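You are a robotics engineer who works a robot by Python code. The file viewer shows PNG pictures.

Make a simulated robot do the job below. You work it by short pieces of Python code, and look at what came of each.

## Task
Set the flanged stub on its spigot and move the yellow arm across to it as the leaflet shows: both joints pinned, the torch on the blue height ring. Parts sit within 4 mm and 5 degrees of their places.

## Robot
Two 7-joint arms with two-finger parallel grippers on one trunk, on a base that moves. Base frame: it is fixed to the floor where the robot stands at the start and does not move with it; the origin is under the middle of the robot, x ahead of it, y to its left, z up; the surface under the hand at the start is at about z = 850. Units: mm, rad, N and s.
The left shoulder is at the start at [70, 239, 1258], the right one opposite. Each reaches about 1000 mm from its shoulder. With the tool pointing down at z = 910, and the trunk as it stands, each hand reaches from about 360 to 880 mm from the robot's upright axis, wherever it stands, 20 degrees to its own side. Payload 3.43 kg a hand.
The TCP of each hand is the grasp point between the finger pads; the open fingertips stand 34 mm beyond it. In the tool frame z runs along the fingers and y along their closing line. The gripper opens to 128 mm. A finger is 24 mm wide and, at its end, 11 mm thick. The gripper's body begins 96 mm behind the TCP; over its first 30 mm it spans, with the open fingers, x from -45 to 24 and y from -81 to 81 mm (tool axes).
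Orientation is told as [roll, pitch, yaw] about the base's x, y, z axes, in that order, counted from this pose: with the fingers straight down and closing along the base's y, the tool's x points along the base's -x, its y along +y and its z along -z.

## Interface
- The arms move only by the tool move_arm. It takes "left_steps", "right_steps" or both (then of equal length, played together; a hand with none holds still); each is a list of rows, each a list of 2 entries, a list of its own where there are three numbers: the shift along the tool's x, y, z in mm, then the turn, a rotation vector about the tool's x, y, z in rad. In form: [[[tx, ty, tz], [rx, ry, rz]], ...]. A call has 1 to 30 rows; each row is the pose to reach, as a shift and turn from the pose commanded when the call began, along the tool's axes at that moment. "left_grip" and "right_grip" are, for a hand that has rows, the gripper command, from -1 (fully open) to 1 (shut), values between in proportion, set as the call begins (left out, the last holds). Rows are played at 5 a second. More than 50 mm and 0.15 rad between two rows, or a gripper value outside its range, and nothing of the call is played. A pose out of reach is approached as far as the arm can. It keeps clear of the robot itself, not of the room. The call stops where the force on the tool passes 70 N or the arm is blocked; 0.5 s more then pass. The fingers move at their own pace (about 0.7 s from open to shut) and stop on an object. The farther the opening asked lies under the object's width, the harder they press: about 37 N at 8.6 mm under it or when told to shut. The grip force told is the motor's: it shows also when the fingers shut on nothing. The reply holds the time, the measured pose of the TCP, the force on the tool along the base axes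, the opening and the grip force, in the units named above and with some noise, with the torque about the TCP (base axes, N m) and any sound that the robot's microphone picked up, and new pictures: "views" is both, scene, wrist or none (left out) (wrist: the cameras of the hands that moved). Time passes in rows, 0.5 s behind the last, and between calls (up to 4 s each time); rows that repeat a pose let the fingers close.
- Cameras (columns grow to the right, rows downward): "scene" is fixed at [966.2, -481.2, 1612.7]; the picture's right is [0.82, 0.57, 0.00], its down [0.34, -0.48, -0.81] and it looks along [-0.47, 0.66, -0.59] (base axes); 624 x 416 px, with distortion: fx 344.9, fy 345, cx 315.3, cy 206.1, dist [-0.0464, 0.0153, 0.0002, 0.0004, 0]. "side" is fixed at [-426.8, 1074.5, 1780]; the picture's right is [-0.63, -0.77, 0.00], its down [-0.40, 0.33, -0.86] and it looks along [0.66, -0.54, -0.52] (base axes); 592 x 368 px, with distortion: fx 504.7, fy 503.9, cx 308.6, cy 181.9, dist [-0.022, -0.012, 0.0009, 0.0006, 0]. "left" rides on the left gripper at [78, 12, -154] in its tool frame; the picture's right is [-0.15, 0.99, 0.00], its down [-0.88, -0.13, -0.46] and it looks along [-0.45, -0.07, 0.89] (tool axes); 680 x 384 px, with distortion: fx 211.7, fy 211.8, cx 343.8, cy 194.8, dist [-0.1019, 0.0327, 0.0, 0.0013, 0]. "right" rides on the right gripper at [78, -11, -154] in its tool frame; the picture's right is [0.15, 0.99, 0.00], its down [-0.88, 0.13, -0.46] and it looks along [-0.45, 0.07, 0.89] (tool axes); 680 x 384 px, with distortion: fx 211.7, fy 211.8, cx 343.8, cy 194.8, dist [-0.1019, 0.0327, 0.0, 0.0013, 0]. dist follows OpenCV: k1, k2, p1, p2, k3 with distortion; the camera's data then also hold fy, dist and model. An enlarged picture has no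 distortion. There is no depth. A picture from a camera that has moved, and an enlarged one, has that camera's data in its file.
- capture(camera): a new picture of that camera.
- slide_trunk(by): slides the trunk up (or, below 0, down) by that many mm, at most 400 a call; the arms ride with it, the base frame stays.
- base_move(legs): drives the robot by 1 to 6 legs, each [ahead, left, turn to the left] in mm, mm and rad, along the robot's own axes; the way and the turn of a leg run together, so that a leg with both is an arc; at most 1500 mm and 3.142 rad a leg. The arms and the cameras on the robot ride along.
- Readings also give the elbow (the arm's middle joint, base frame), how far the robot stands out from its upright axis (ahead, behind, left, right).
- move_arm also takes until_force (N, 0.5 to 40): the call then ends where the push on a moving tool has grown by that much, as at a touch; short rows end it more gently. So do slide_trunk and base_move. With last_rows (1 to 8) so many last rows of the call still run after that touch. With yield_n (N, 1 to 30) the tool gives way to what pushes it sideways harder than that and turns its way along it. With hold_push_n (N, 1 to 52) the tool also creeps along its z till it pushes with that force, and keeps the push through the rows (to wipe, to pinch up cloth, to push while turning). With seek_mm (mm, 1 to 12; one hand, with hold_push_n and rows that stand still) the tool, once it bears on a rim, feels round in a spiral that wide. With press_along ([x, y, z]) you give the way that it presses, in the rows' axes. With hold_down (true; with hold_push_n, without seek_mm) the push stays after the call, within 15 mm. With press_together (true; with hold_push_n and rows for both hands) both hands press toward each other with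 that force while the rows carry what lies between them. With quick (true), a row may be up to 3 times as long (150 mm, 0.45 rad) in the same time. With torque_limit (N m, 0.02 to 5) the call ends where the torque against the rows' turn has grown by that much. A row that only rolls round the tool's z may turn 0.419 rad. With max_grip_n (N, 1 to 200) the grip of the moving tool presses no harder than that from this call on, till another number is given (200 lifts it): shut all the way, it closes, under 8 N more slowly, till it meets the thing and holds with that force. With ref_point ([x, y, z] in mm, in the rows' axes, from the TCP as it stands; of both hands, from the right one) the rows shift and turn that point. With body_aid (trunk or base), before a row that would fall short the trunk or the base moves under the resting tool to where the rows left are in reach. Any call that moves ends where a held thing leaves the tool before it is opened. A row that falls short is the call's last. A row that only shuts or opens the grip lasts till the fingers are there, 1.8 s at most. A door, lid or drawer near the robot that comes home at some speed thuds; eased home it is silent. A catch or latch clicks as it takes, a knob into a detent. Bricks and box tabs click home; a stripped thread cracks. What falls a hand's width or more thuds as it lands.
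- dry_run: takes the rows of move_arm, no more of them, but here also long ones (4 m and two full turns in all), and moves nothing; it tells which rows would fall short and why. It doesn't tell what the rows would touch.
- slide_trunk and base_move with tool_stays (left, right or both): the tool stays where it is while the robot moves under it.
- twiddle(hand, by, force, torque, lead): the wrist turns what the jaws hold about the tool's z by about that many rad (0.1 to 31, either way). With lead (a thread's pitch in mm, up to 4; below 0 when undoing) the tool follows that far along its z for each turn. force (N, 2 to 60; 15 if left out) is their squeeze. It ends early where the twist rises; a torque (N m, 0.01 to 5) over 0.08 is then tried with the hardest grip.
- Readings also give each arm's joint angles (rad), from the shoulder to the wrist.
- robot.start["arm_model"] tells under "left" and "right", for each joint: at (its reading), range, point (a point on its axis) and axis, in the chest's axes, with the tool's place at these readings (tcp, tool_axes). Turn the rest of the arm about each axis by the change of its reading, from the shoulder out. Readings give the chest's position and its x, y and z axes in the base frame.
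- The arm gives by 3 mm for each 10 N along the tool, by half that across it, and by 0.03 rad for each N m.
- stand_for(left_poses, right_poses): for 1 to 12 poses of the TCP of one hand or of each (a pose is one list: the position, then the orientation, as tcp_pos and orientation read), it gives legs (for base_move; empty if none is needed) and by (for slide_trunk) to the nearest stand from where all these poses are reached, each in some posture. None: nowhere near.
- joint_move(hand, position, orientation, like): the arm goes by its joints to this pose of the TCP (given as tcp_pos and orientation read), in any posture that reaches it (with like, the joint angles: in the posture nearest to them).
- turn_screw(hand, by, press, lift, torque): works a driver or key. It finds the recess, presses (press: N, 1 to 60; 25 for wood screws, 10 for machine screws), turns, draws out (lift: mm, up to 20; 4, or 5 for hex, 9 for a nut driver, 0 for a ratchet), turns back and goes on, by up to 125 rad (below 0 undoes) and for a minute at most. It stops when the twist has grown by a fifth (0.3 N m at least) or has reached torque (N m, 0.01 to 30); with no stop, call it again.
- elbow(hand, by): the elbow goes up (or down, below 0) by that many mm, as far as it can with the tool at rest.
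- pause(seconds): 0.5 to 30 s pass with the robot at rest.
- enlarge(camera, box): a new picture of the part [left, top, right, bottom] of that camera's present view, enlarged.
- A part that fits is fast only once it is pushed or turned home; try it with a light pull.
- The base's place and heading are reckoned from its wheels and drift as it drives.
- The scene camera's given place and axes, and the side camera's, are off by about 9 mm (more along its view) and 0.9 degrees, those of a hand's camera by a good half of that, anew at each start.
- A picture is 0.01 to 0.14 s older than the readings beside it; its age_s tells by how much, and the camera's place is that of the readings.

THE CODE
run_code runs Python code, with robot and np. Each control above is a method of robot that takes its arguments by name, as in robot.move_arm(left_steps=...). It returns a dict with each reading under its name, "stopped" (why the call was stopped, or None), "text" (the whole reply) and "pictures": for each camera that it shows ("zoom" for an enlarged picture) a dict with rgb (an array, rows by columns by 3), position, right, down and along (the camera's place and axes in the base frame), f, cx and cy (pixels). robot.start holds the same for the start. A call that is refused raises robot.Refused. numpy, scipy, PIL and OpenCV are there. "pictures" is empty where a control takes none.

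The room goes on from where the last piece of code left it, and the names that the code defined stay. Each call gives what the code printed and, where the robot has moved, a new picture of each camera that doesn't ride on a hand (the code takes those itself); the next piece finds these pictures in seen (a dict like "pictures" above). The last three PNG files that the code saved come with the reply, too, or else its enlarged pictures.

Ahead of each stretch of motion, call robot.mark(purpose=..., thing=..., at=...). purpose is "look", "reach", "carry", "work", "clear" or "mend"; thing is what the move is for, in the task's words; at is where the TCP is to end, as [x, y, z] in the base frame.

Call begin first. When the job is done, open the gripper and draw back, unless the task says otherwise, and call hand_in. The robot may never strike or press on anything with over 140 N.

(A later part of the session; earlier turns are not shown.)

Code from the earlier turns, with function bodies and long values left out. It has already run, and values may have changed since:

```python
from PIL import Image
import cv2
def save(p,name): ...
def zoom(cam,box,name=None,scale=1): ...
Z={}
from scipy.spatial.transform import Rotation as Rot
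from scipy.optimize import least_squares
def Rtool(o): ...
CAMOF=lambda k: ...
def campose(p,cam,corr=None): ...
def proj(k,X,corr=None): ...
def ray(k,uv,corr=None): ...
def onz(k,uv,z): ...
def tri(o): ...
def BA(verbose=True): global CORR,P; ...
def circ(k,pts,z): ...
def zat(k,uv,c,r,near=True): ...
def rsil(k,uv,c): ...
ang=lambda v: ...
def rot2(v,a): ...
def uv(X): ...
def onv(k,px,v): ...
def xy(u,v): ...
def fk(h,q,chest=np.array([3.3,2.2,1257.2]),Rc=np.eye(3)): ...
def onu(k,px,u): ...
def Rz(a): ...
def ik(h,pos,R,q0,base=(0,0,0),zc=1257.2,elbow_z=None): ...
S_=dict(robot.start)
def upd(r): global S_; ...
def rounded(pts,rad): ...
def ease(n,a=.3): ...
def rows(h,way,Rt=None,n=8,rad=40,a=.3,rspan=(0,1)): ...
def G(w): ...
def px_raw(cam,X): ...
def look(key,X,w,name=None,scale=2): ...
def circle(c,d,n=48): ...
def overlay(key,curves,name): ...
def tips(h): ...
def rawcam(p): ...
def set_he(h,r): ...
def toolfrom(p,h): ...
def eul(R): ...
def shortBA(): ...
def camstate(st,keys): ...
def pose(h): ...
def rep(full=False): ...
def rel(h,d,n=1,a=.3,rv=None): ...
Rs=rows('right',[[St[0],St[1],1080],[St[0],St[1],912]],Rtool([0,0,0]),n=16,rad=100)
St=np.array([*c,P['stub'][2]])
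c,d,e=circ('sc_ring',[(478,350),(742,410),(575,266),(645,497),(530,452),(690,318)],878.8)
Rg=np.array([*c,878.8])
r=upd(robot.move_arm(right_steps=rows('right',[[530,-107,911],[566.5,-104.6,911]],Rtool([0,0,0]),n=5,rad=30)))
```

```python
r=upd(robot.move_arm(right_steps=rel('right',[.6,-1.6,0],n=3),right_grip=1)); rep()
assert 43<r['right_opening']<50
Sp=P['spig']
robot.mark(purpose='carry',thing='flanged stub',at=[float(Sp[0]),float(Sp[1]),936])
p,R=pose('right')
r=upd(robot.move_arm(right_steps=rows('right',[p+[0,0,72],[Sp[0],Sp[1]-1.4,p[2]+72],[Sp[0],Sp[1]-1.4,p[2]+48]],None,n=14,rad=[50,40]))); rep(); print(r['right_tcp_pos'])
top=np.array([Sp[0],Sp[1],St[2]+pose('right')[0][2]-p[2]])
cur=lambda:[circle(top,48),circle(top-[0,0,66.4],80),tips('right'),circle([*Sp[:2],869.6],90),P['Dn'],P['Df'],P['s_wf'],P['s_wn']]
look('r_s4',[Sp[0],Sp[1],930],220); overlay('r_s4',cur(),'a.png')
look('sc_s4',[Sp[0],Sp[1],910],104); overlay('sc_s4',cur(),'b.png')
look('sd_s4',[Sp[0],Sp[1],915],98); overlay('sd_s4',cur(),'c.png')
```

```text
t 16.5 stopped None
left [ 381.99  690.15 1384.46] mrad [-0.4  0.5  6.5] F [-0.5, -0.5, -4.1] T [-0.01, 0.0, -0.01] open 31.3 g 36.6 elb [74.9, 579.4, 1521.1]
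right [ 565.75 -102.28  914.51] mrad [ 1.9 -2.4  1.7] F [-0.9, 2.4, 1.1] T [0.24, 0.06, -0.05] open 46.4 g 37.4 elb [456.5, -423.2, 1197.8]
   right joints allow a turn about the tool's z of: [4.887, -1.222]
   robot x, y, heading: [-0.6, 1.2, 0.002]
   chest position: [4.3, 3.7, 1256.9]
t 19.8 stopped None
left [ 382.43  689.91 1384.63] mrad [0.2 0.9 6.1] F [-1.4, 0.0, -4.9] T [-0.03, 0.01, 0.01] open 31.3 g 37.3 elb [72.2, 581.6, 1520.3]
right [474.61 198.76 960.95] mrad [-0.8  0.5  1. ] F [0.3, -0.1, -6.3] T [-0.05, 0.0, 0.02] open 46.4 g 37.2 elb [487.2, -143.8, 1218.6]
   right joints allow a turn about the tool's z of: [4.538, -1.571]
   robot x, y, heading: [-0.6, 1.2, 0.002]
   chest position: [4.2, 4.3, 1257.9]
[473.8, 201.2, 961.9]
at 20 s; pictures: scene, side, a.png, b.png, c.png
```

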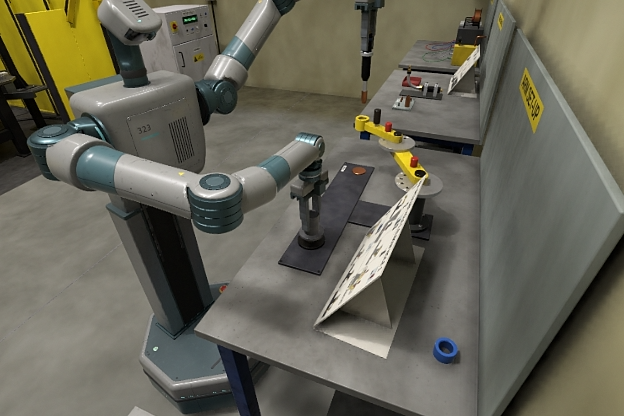

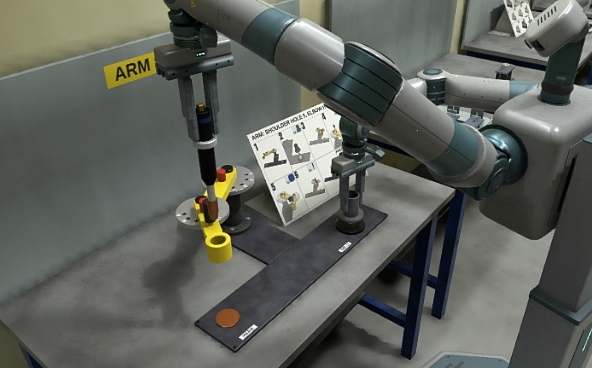

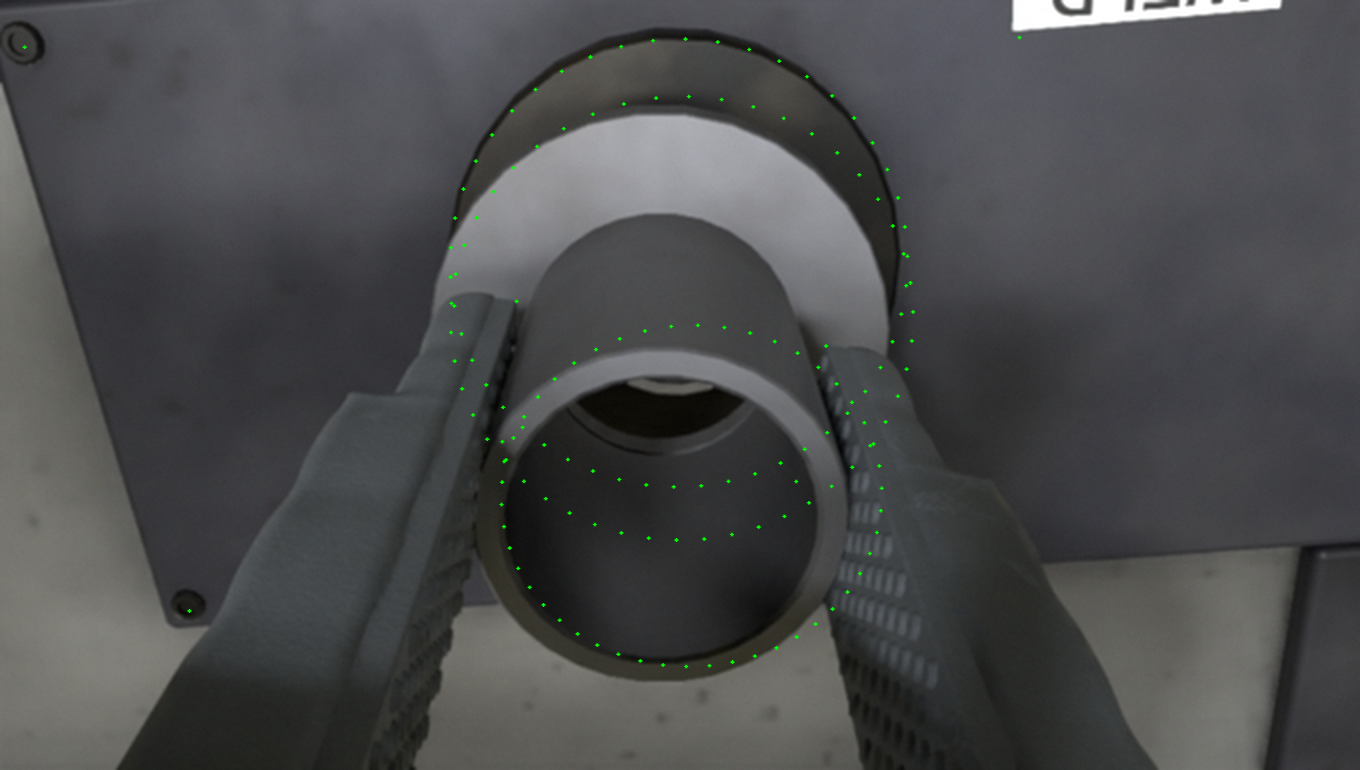

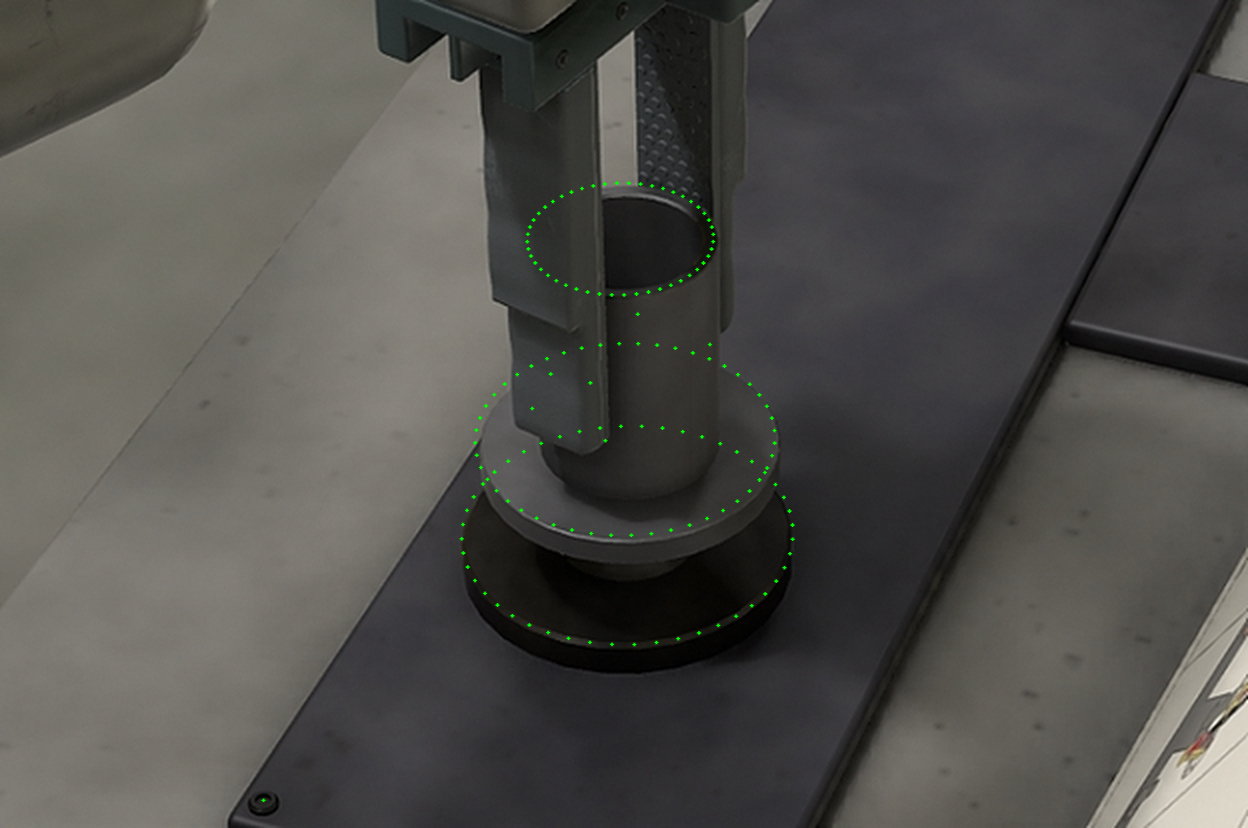

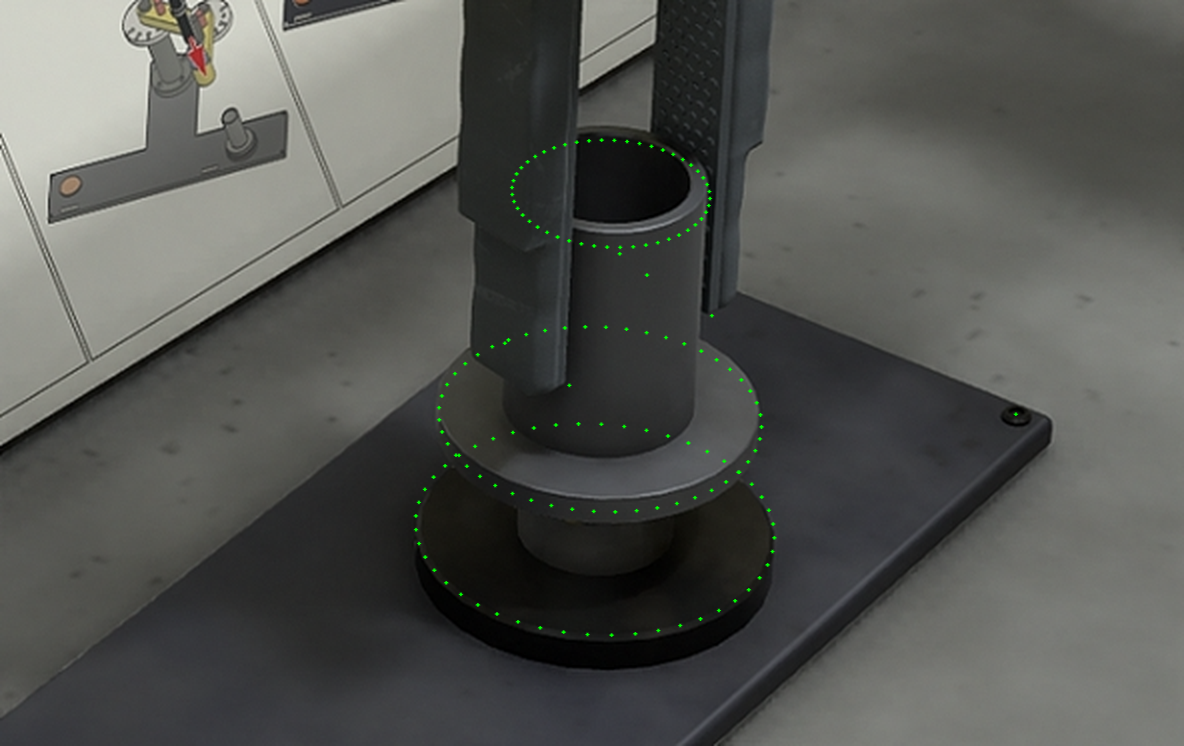

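```python
from scipy.ndimage import map_coordinates, gaussian_filter
def fitc(items,x0,free=(0,1,2)):
    # items: (key, dz, dia, [pixels on that circle]); common centre
    def res(x):
        c=np.array(x0,float); c[list(free)]=x; out=[]
        for k,dz,d,pts in items:
            C=proj(k,circle(c+[0,0,dz],d,720)); m=C.mean(0)
            for q in pts:
                i=np.argmin(np.linalg.norm(C-q,axis=1)); t=C[(i+1)%720]-C[i-1]; n=np.array([t[1],-t[0]])/np.linalg.norm(t)
                if n@(C[i]-m)<0:n=-n
                out.append(n@(np.array(q)-C[i]))
        return np.array(out)
    s=least_squares(res,np.array(x0,float)[list(free)],diff_step=1e-5); c=np.array(x0,float); c[list(free)]=s.x
    return c,round(float(np.sqrt(np.mean(s.fun**2))),2)
c,e=fitc([('sc_s4',0,48,[(630,184),(718,240),(625,295)]),('sc_s4',-66.4,79.5,[(481,440),(779,440),(630,541)]),
 ('sd_s4',0,48,[(605,127),(708,180),(615,233)]),('sd_s4',-66.4,79.5,[(435,400),(759,410),(600,497)])],top); print(c,e,c-Sp)
c2,e=fitc([('r_s4',0,48,[(476,515),(848,515),(662,349),(662,682)]),('r_s4',-66.4,79.5,[(433,300),(889,320),(665,112)])],top); print(c2,e)
c3,e=fitc([('r_s4',0,90,[(675,36),(900,255),(452,225)])],[*Sp[:2],869.6],(0,1)); print(c3,e,c2-c3)
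```

```text
[475.61 200.32 971.34] 1.49 [ 2.94 -1.85 84.16]
[475.88 198.86 969.33] 2.24
[472.46 201.24 869.6 ] 2.67 [ 3.42 -2.38 99.73]
at 20 s; pictures: none, as the robot has not moved
```

```python
def relrows(h,ds):
    _,R=pose(h); return [[[float(x) for x in R.T@np.asarray(d,float)],[0,0,0]] for d in ds]
ds=[[-2,1.4,-1.5],[-3.1,2.1,-4]]+[[-3.1,2.1,-z] for z in(7,10,14,18,22,25,27.5,30,32)]
r=upd(robot.move_arm(right_steps=relrows('right',ds),until_force=9)); rep(); print(r['right_tcp_pos'])
top=np.array([Sp[0],Sp[1],869.6+74.4])
look('sc_s5',[Sp[0],Sp[1],910],104); overlay('sc_s5',cur(),'b.png')
look('sd_s5',[Sp[0],Sp[1],915],98); overlay('sd_s5',cur(),'c.png')
```

```text
t 22.2 stopped None
left [ 381.74  689.64 1384.98] mrad [0.3 0.2 6.3] F [-0.6, -0.3, -5.4] T [0.01, -0.03, 0.0] open 31.3 g 37.1 elb [72.2, 581.6, 1520.3]
right [472.11 200.7  934.9 ] mrad [-0.4 -1.4  0.9] F [0.3, 0.0, 3.8] T [-0.22, -0.13, -0.07] open 46.4 g 36.8 elb [482.7, -139.4, 1201.1]
   right joints allow a turn about the tool's z of: [4.538, -1.571]
   robot x, y, heading: [-0.6, 1.2, 0.002]
   chest position: [3.9, 3.6, 1258.1]
[470.6, 203.1, 934.1]
at 22 s; pictures: scene, side, b.png, c.png
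```

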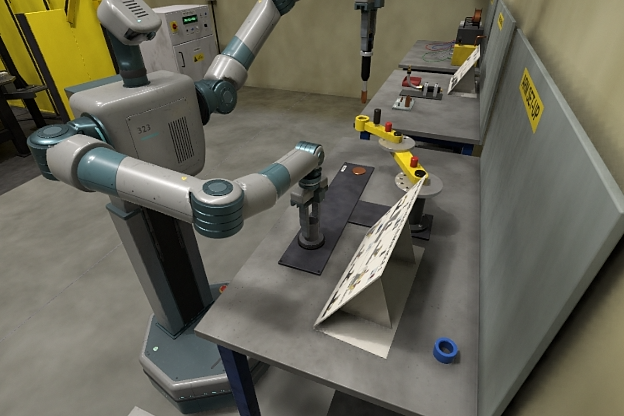

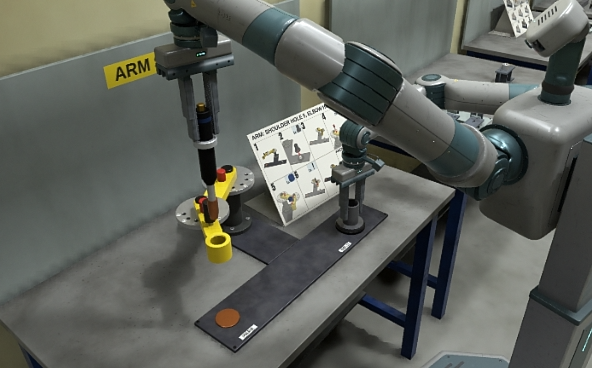

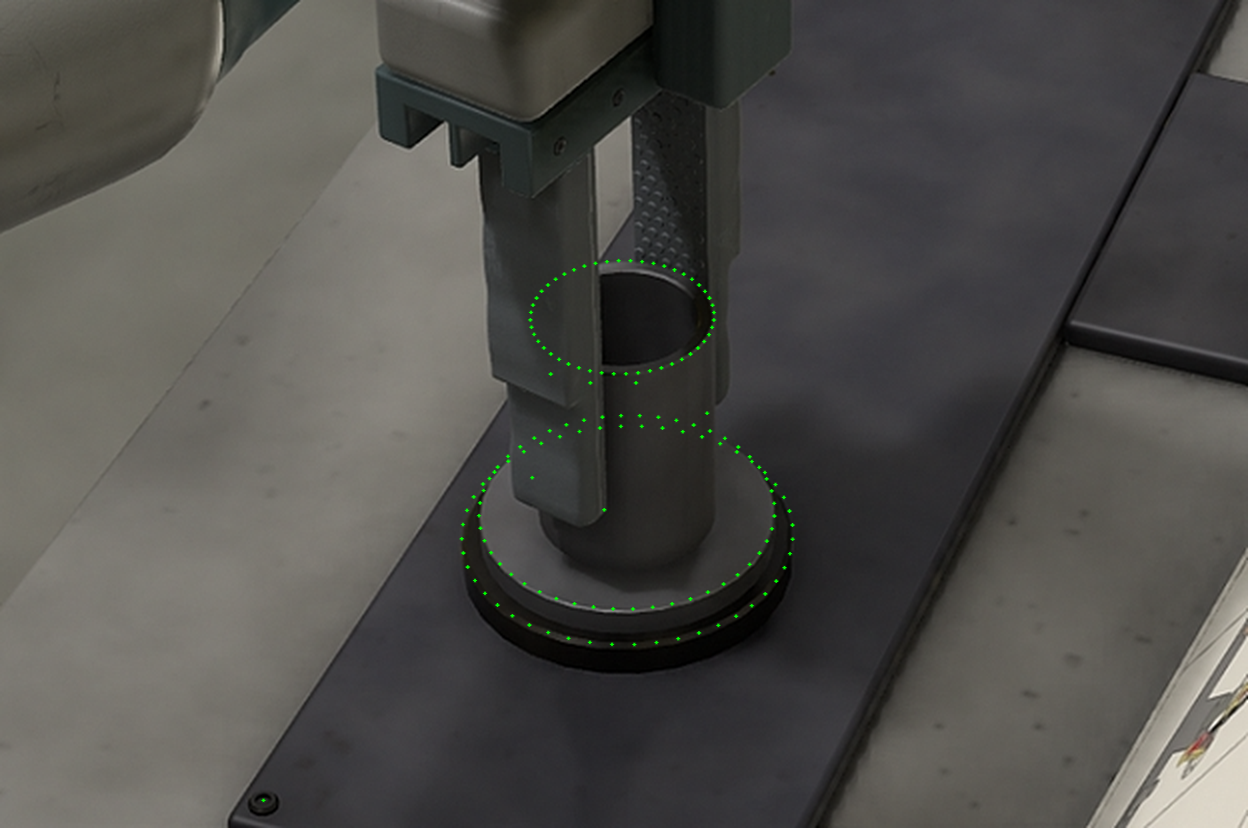

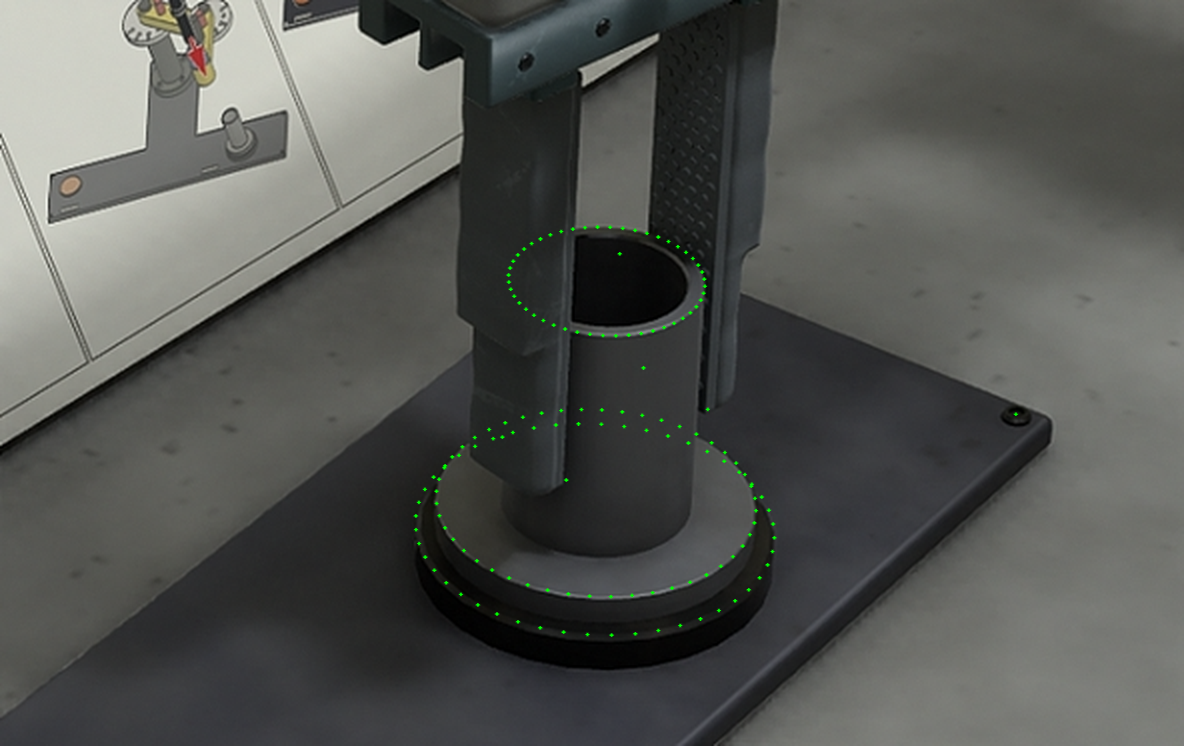

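```python
robot.mark(purpose='clear',thing='flanged stub',at=[494,113,1222])
p,R=pose('right')
Z0=[[0,0,0],[0,0,0]]
Rs=[Z0]+rows('right',[p+[0,0,150],[494,113,1222]],Rtool([0,0,-np.radians(20)]),n=10,rad=90,rspan=(.15,1))
print(robot.dry_run(right_steps=Rs)['text'])
r=upd(robot.move_arm(right_steps=Rs,right_grip=G(70))); rep(); print(r['right_tcp_pos'],r['right_joint angles'])
cur=lambda:[circle(top,48),circle(top-[0,0,66.4],80),circle([*Sp[:2],869.6],90),P['Dn'],P['Df'],P['s_wf'],P['s_wn']]
look('sd_s6',[Sp[0],Sp[1],915],98); overlay('sd_s6',cur(),'c.png')
print('left bench corner',uv(onz('sc_arm',(350,232),850)),uv(onz('sc_arm',(1205,347),850)))
```

```text
every row is in reach
t 25.9 stopped None
left [ 382.33  690.17 1384.43] mrad [-0.1  0.9  6.3] F [0.1, -0.4, -5.8] T [0.03, 0.01, -0.02] open 31.3 g 37.2 elb [75.4, 581.0, 1518.2]
right [ 493.02  111.98 1216.77] mrad [   0.3    1.7 -345. ] F [-0.4, -1.0, 0.1] T [0.0, 0.0, 0.01] open 70.5 g 0.2 elb [479.2, -221.5, 1386.9]
   right joints allow a turn about the tool's z of: [4.887, -1.745]
   robot x, y, heading: [-0.6, 1.2, 0.002]
   chest position: [4.2, 3.3, 1258.4]
[492.4, 113.6, 1216.1] [1.864, 0.035, -1.388, 1.623, -1.267, 1.737, -1.154]
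left bench corner [ 363.02 1121.98  850.  ] [1023.95 1122.91  850.  ]
at 26 s; pictures: scene, side, c.png
```

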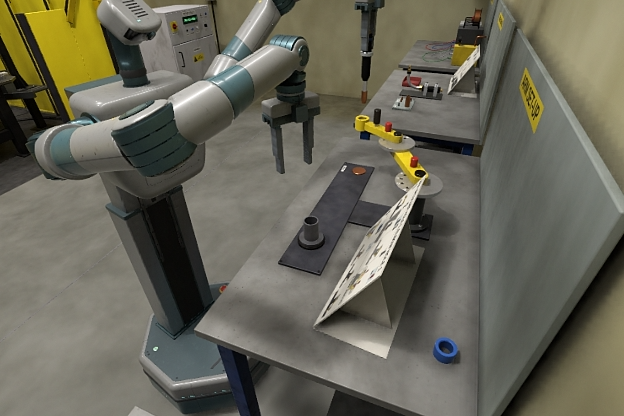

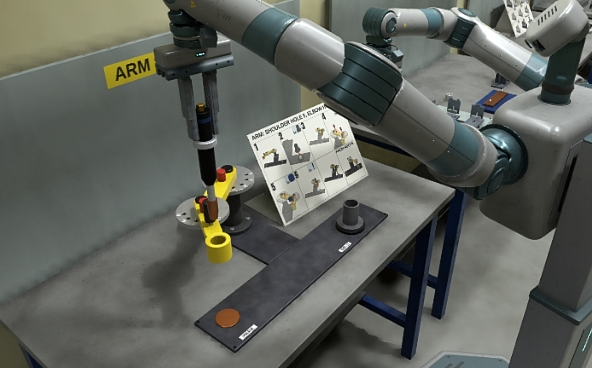

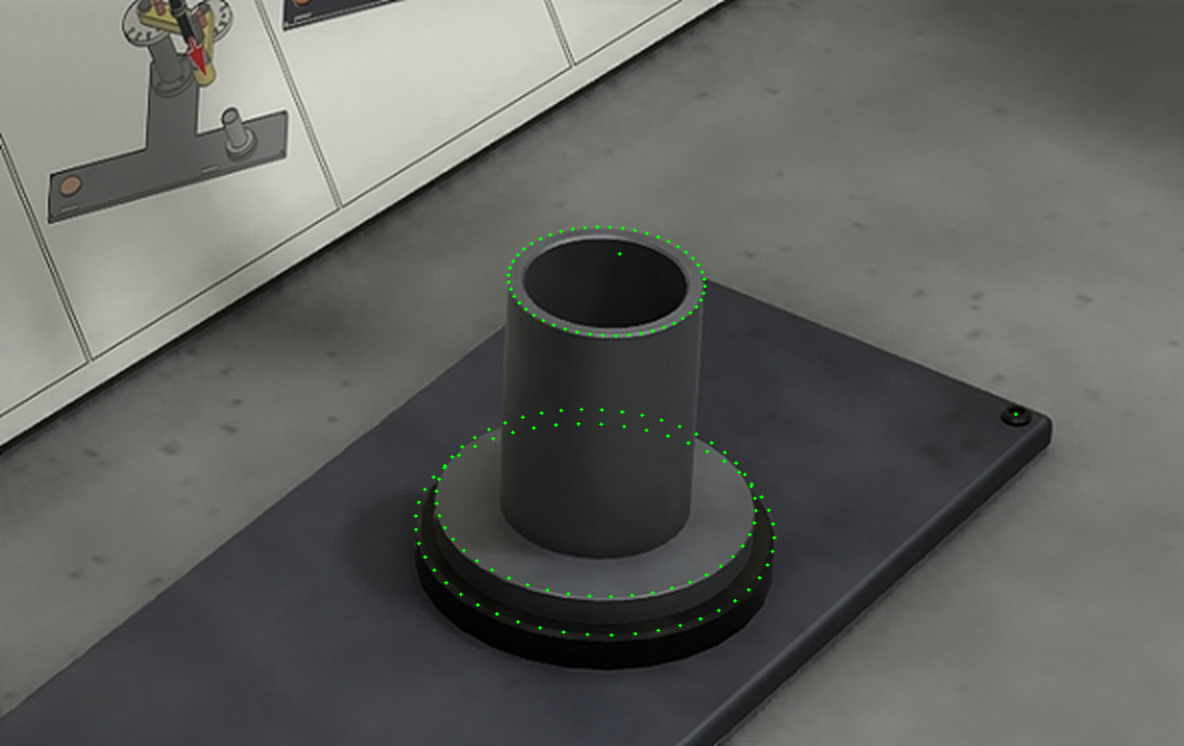

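```python
def arcleg(cur,goal):
    th=goal[2]-cur[2]; d=Rz(-cur[2]-th/2)[:2,:2]@(np.array(goal[:2])-cur[:2])/np.sinc(th/2/np.pi); return [float(d[0]),float(d[1]),float(th)]
leg=arcleg(S_['robot x, y, heading'],[160,285,.582]); print(leg)
robot.mark(purpose='reach',thing='elbow pin',at=[510.2,649.7,1130])
r=upd(robot.base_move(legs=[leg])); rep(); print(r['right_tcp_pos'],r['right_orientation'])
save(robot.capture(camera='left')['pictures']['left'],'a.png')
E=P['elcap'];EP=P['elpin']
cur=lambda:[circle(EP,24),circle(P['handle'],26),circle(E,28),tips('right')]+[P[n] for n in P if n not in('hex','tip','stub')]
look('r_e1',EP,260); overlay('r_e1',cur(),'b.png')
look('sc_e1',EP+[0,0,20],104); overlay('sc_e1',cur(),'c.png')
```

```text
[238.83237399519274, 228.7479669091109, 0.58]
t 28.9 stopped None
left [ 129.36 1062.61 1387.18] mrad [  0.6   1.4 555.1] F [-0.7, 0.7, -5.5] T [-0.02, -0.02, 0.02] open 31.3 g 37.3 elb [-77.0, 807.3, 1517.5]
right [ 525.81  626.21 1215.47] mrad [ -1.9   1.3 200.9] F [0.3, -0.7, 0.5] T [0.01, 0.01, 0.03] open 70.5 g 0.0 elb [691.6, 334.7, 1387.9]
   robot x, y, heading: [166.9, 277.6, 0.553]
   chest position: [167.5, 280.9, 1259.0]
[525.5, 628.9, 1216.2] [0.0, 0.001, 0.203]
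at 29 s; pictures: scene, side, a.png, b.png, c.png
```

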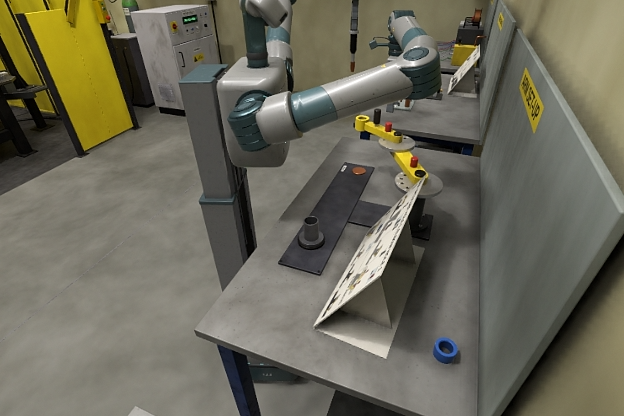

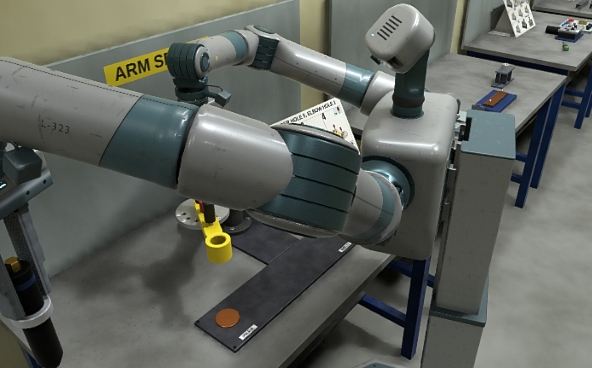

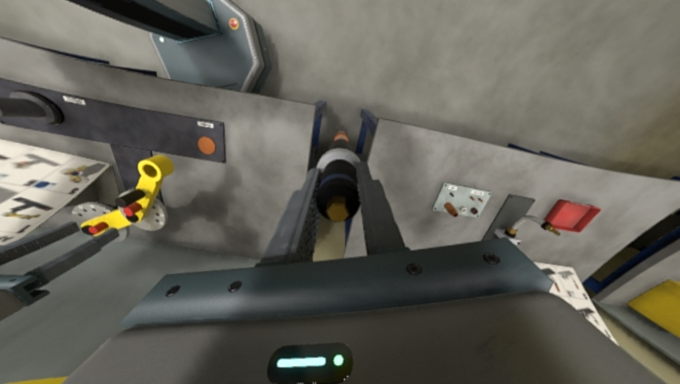

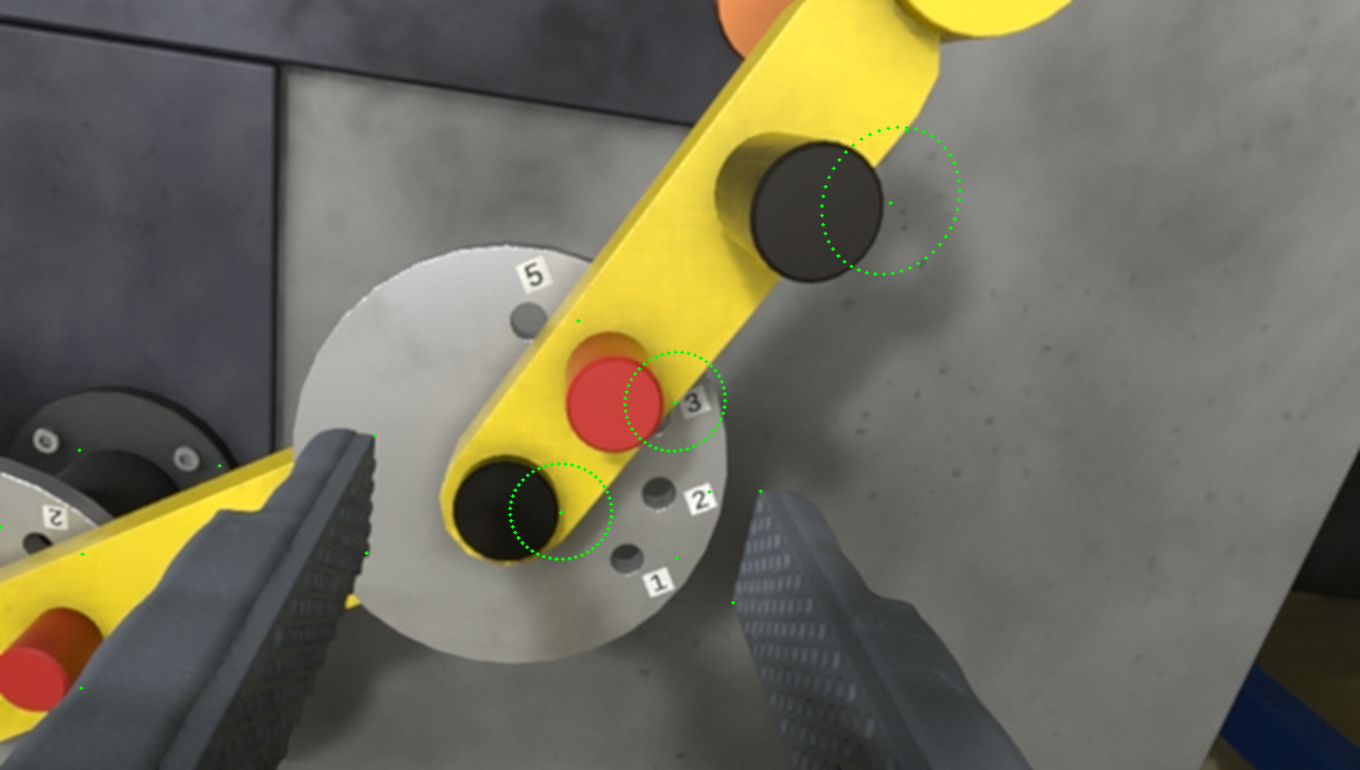

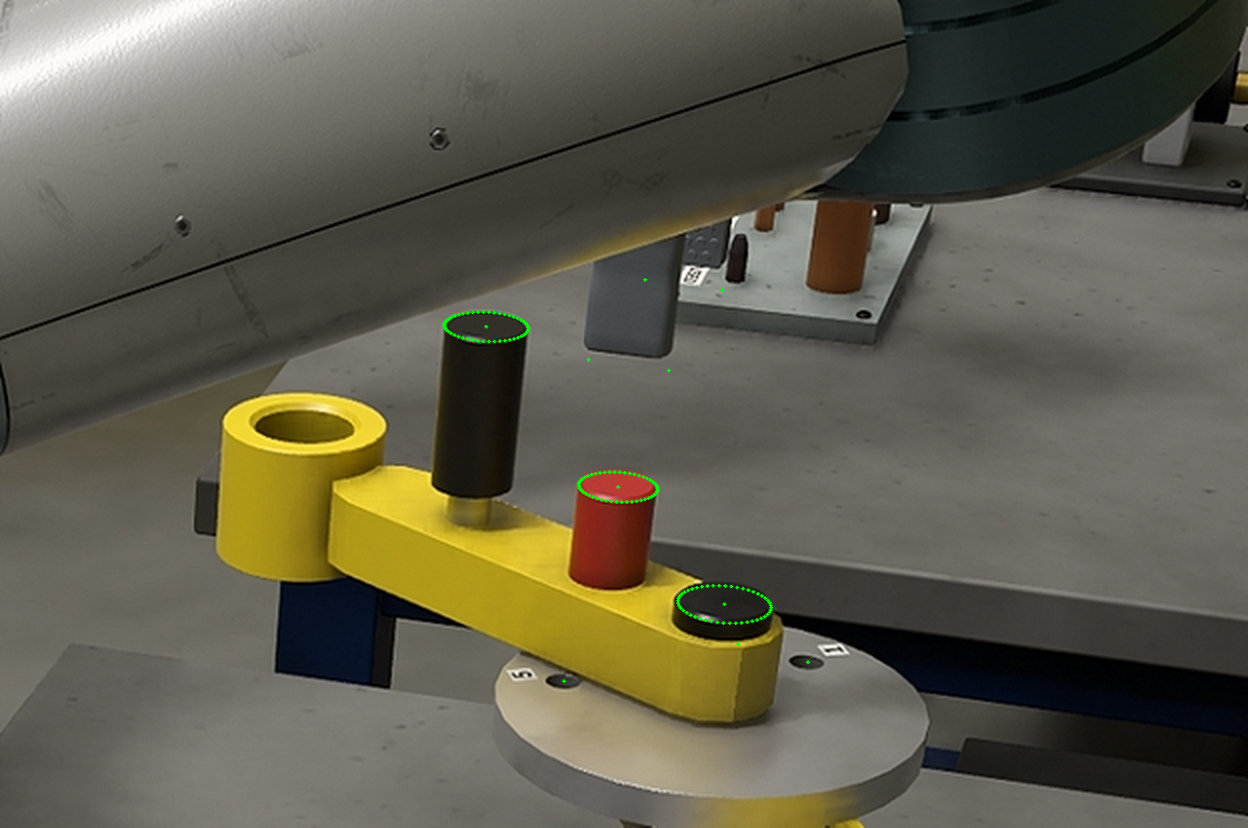

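```python
W={'left':(np.eye(3),np.zeros(3)),'right':(np.eye(3),np.zeros(3))}
def applyW(p,cam):
    if cam in W:
        if '_raw' not in p: p['_raw']=rawcam(p)
        t,R=p['_raw']; A,b=W[cam]; R=A@R; p['position']=A@t+b; p['right'],p['down'],p['along']=R.T; p['_R']=R
    return p
def cap(cam): return applyW(robot.capture(camera=cam)['pictures'][cam],cam)
def zoom(cam,box,name=None,scale=1):
    p=applyW(robot.enlarge(camera=cam,box=box)['pictures']['zoom'],cam)
    if name:
        im=Image.fromarray(np.asarray(p['rgb']).astype('uint8')); im.resize((int(im.width*scale),int(im.height*scale)),Image.LANCZOS).save(name)
    return p
def px_raw(cam,X):
    p=cap(cam); t,R=campose(p,cam); q=(np.atleast_2d(np.asarray(X,float))-t)@R
    K=np.array([[p['f'],0,p['cx']],[0,p.get('fy',p['f']),p['cy']],[0,0,1]])
    return cv2.projectPoints(q,np.zeros(3),np.zeros(3),K,np.array(p['dist'],float))[0].reshape(-1,2),p['rgb'].shape
def pose(h): return toolfrom(cap(h),h)
def reloc(h,obs,sig=(20,20,2,4,4,30)):
    A0,b0=W[h]; c=pose(h)[0]; keys={o[0] for o in obs}
    def setw(x):
        D=Rot.from_rotvec(x[3:]/1000).as_matrix(); W[h]=(D@A0,D@(b0-c)+c+x[:3])
        for k in keys: applyW(Z[k],h)
    def res(x):
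        setw(x); return np.r_[np.concatenate([(proj(k,P[n] if isinstance(n,str) else n)-px)/1.5 for k,n,px in obs]),x/np.array(sig)]
    s=least_squares(res,np.zeros(6),loss='soft_l1',diff_step=None); setw(s.x)
    print('corr',s.x,'res',(s.fun[:-6]*1.5).round(1)); p,R=pose(h); print(h,'true',p,eul(R)*1000)
reloc('right',[('r_e1',n,px) for n,px in dict(elpin=(614,404),handle=(817,211),elcap=(506,512),e5=(529,321),e1=(627,558),e2=(659,493),b1=(186,459),b2=(45,441)).items()])
look('r_e2',P['Kf']*.5+P['Wf']*.5+[60,0,0],260); overlay('r_e2',cur(),'a.png')
look('r_e3',P['shpin']*.5+P['h5']*.5,140); overlay('r_e3',cur(),'b.png')
look('r_e4',EP,140); overlay('r_e4',cur(),'c.png')
```

```text
corr [-5.61 13.37  1.42  1.13 -1.08 18.14] res [ 0.6  0.3 -0.2 -0.5  0.3 -0.4 -0.9 -0.   0.   1.1  0.1  0.5 -0.1 -0.3  0.2 -0.1]
right true [ 520.2   639.59 1216.9 ] [ -0.98   0.06 219.04]
at 29 s; pictures: a.png, b.png, c.png
```

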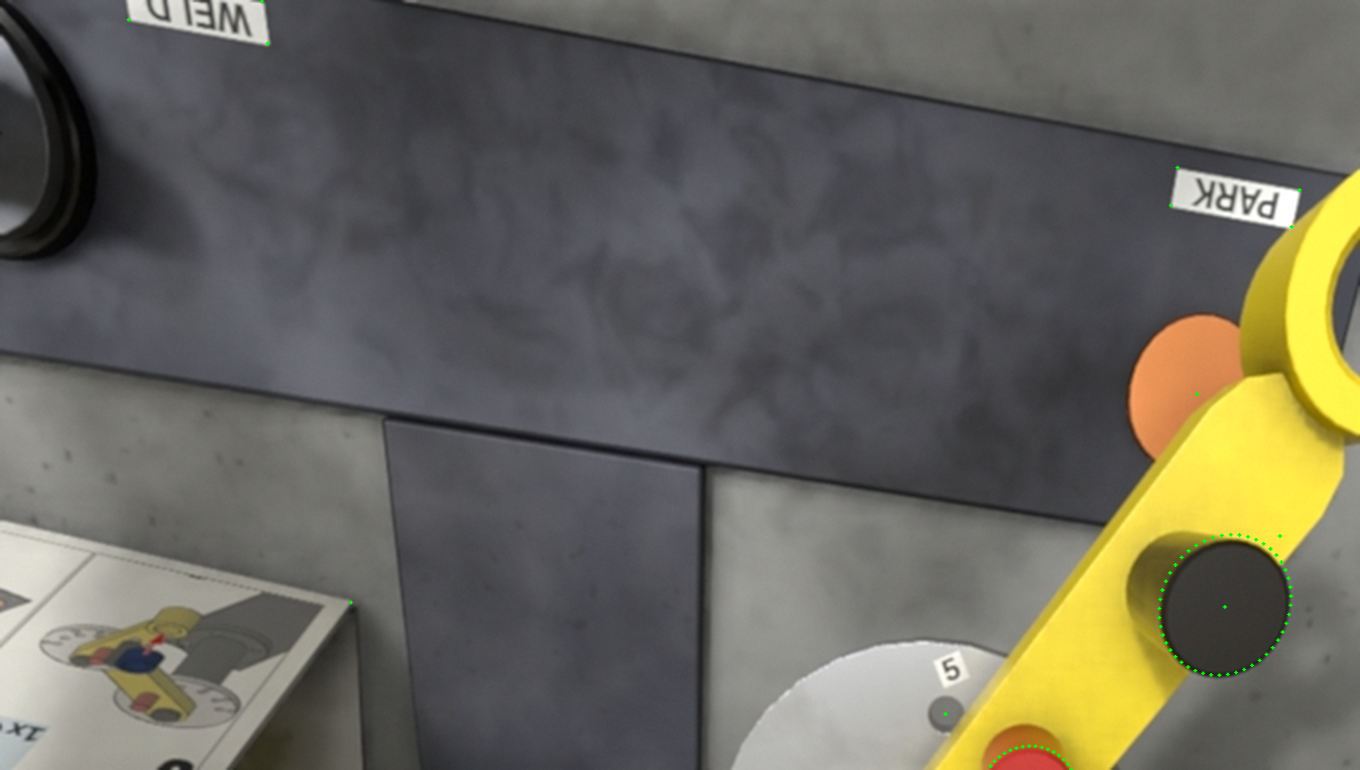

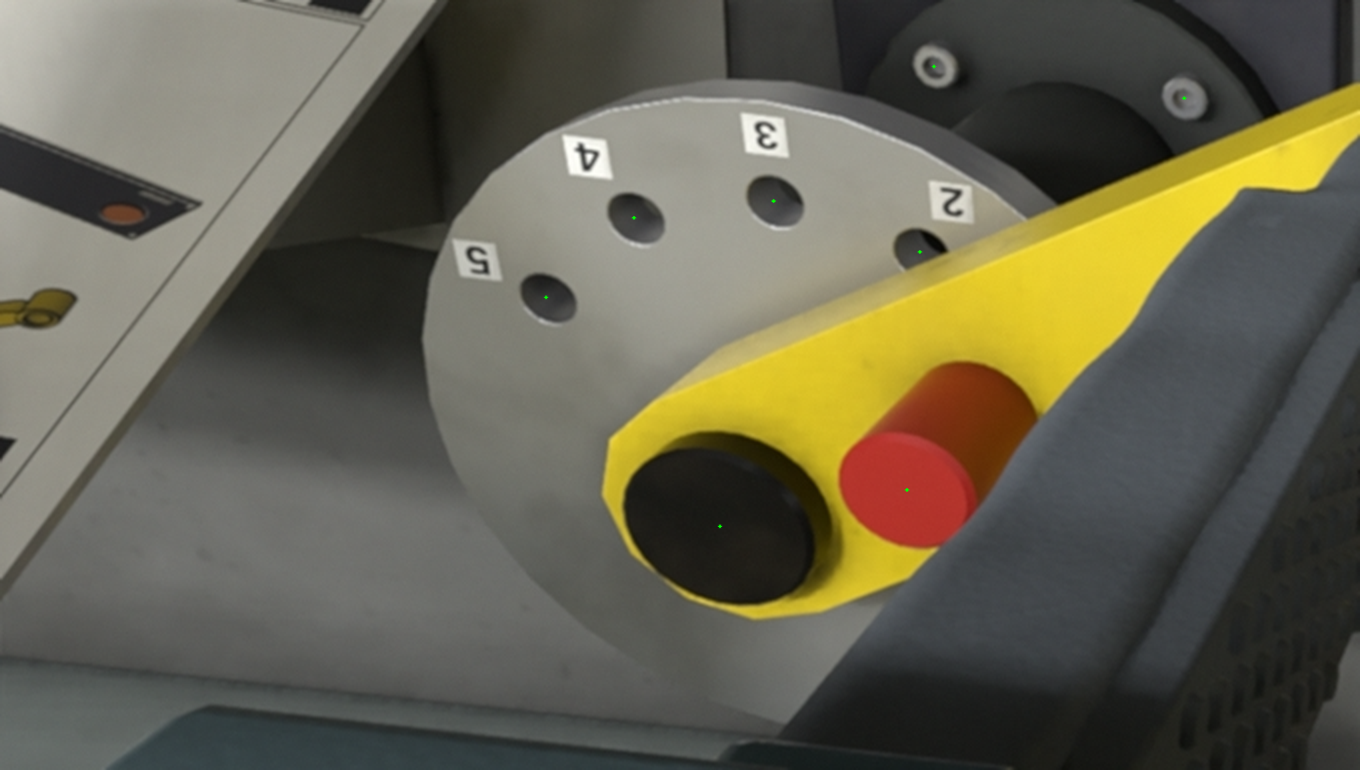

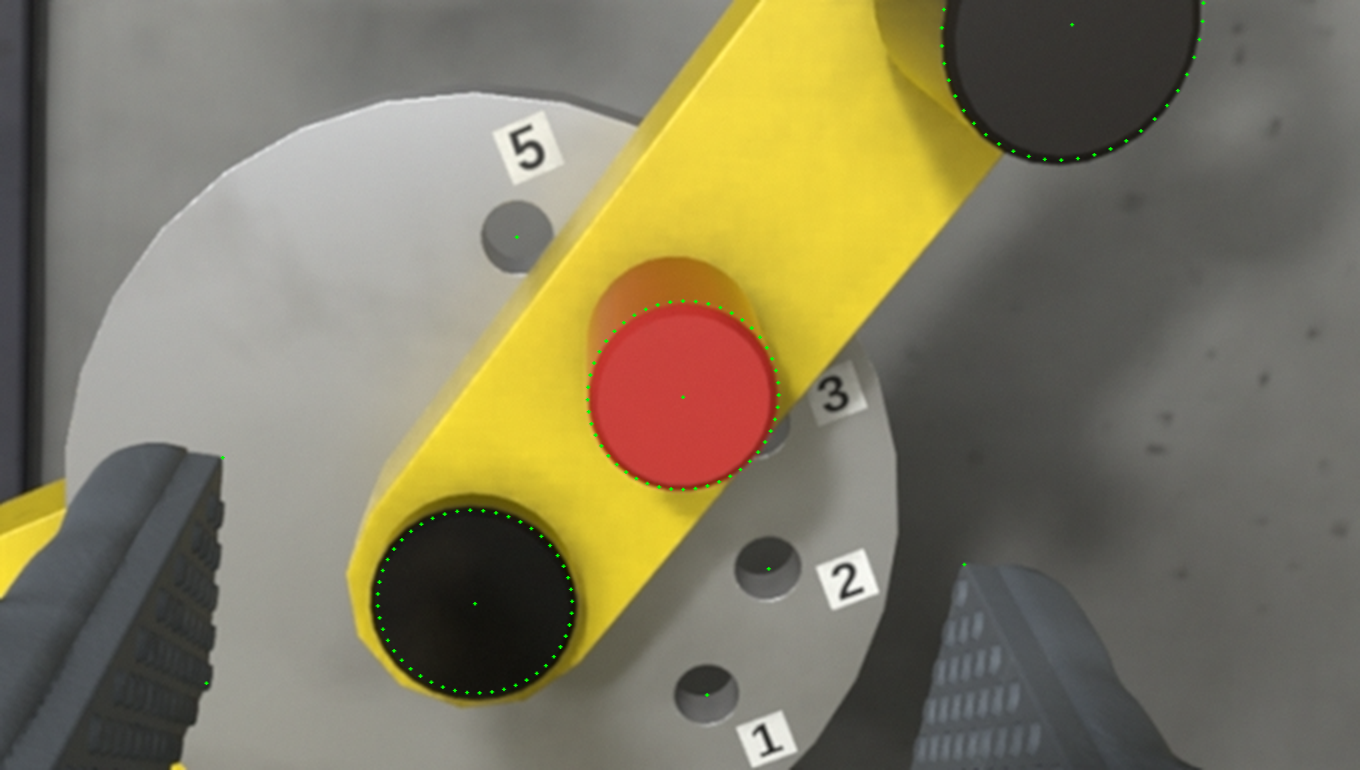

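```python
Rt=Rtool([0,0,.219])
r=upd(robot.move_arm(right_steps=rows('right',[[EP[0],EP[1],1175],[EP[0],EP[1],1129]],Rt,n=6,rad=25),right_grip=G(46))); rep()
look('r_e5',EP-[20,0,0],220); overlay('r_e5',cur(),'a.png')
look('r_e6',P['Kf']*.5+P['Wf']*.5+[40,0,0],300); overlay('r_e6',cur(),'b.png')
look('sc_e5',EP+[0,0,20],104); overlay('sc_e5',cur(),'c.png'); print(EP)
```

```text
t 30.4 stopped None
left [ 130.38 1063.7  1386.17] mrad [ -1.1   1.8 554.3] F [1.3, 0.8, -6.1] T [-0.01, 0.02, 0.01] open 31.3 g 37.3 elb [-77.0, 807.3, 1517.5]
right [ 511.92  652.52 1130.96] mrad [ -1.8  -3.3 221.7] F [-0.3, 0.5, 0.4] T [0.03, -0.02, 0.03] open 46.3 g 0.1 elb [695.6, 351.8, 1337.8]
   right joints allow a turn about the tool's z of: [4.712, -1.92]
   robot x, y, heading: [166.9, 277.6, 0.553]
   chest position: [168.1, 281.8, 1257.9]
[ 510.23  649.71 1119.64]
at 30 s; pictures: scene, side, a.png, b.png, c.png
```

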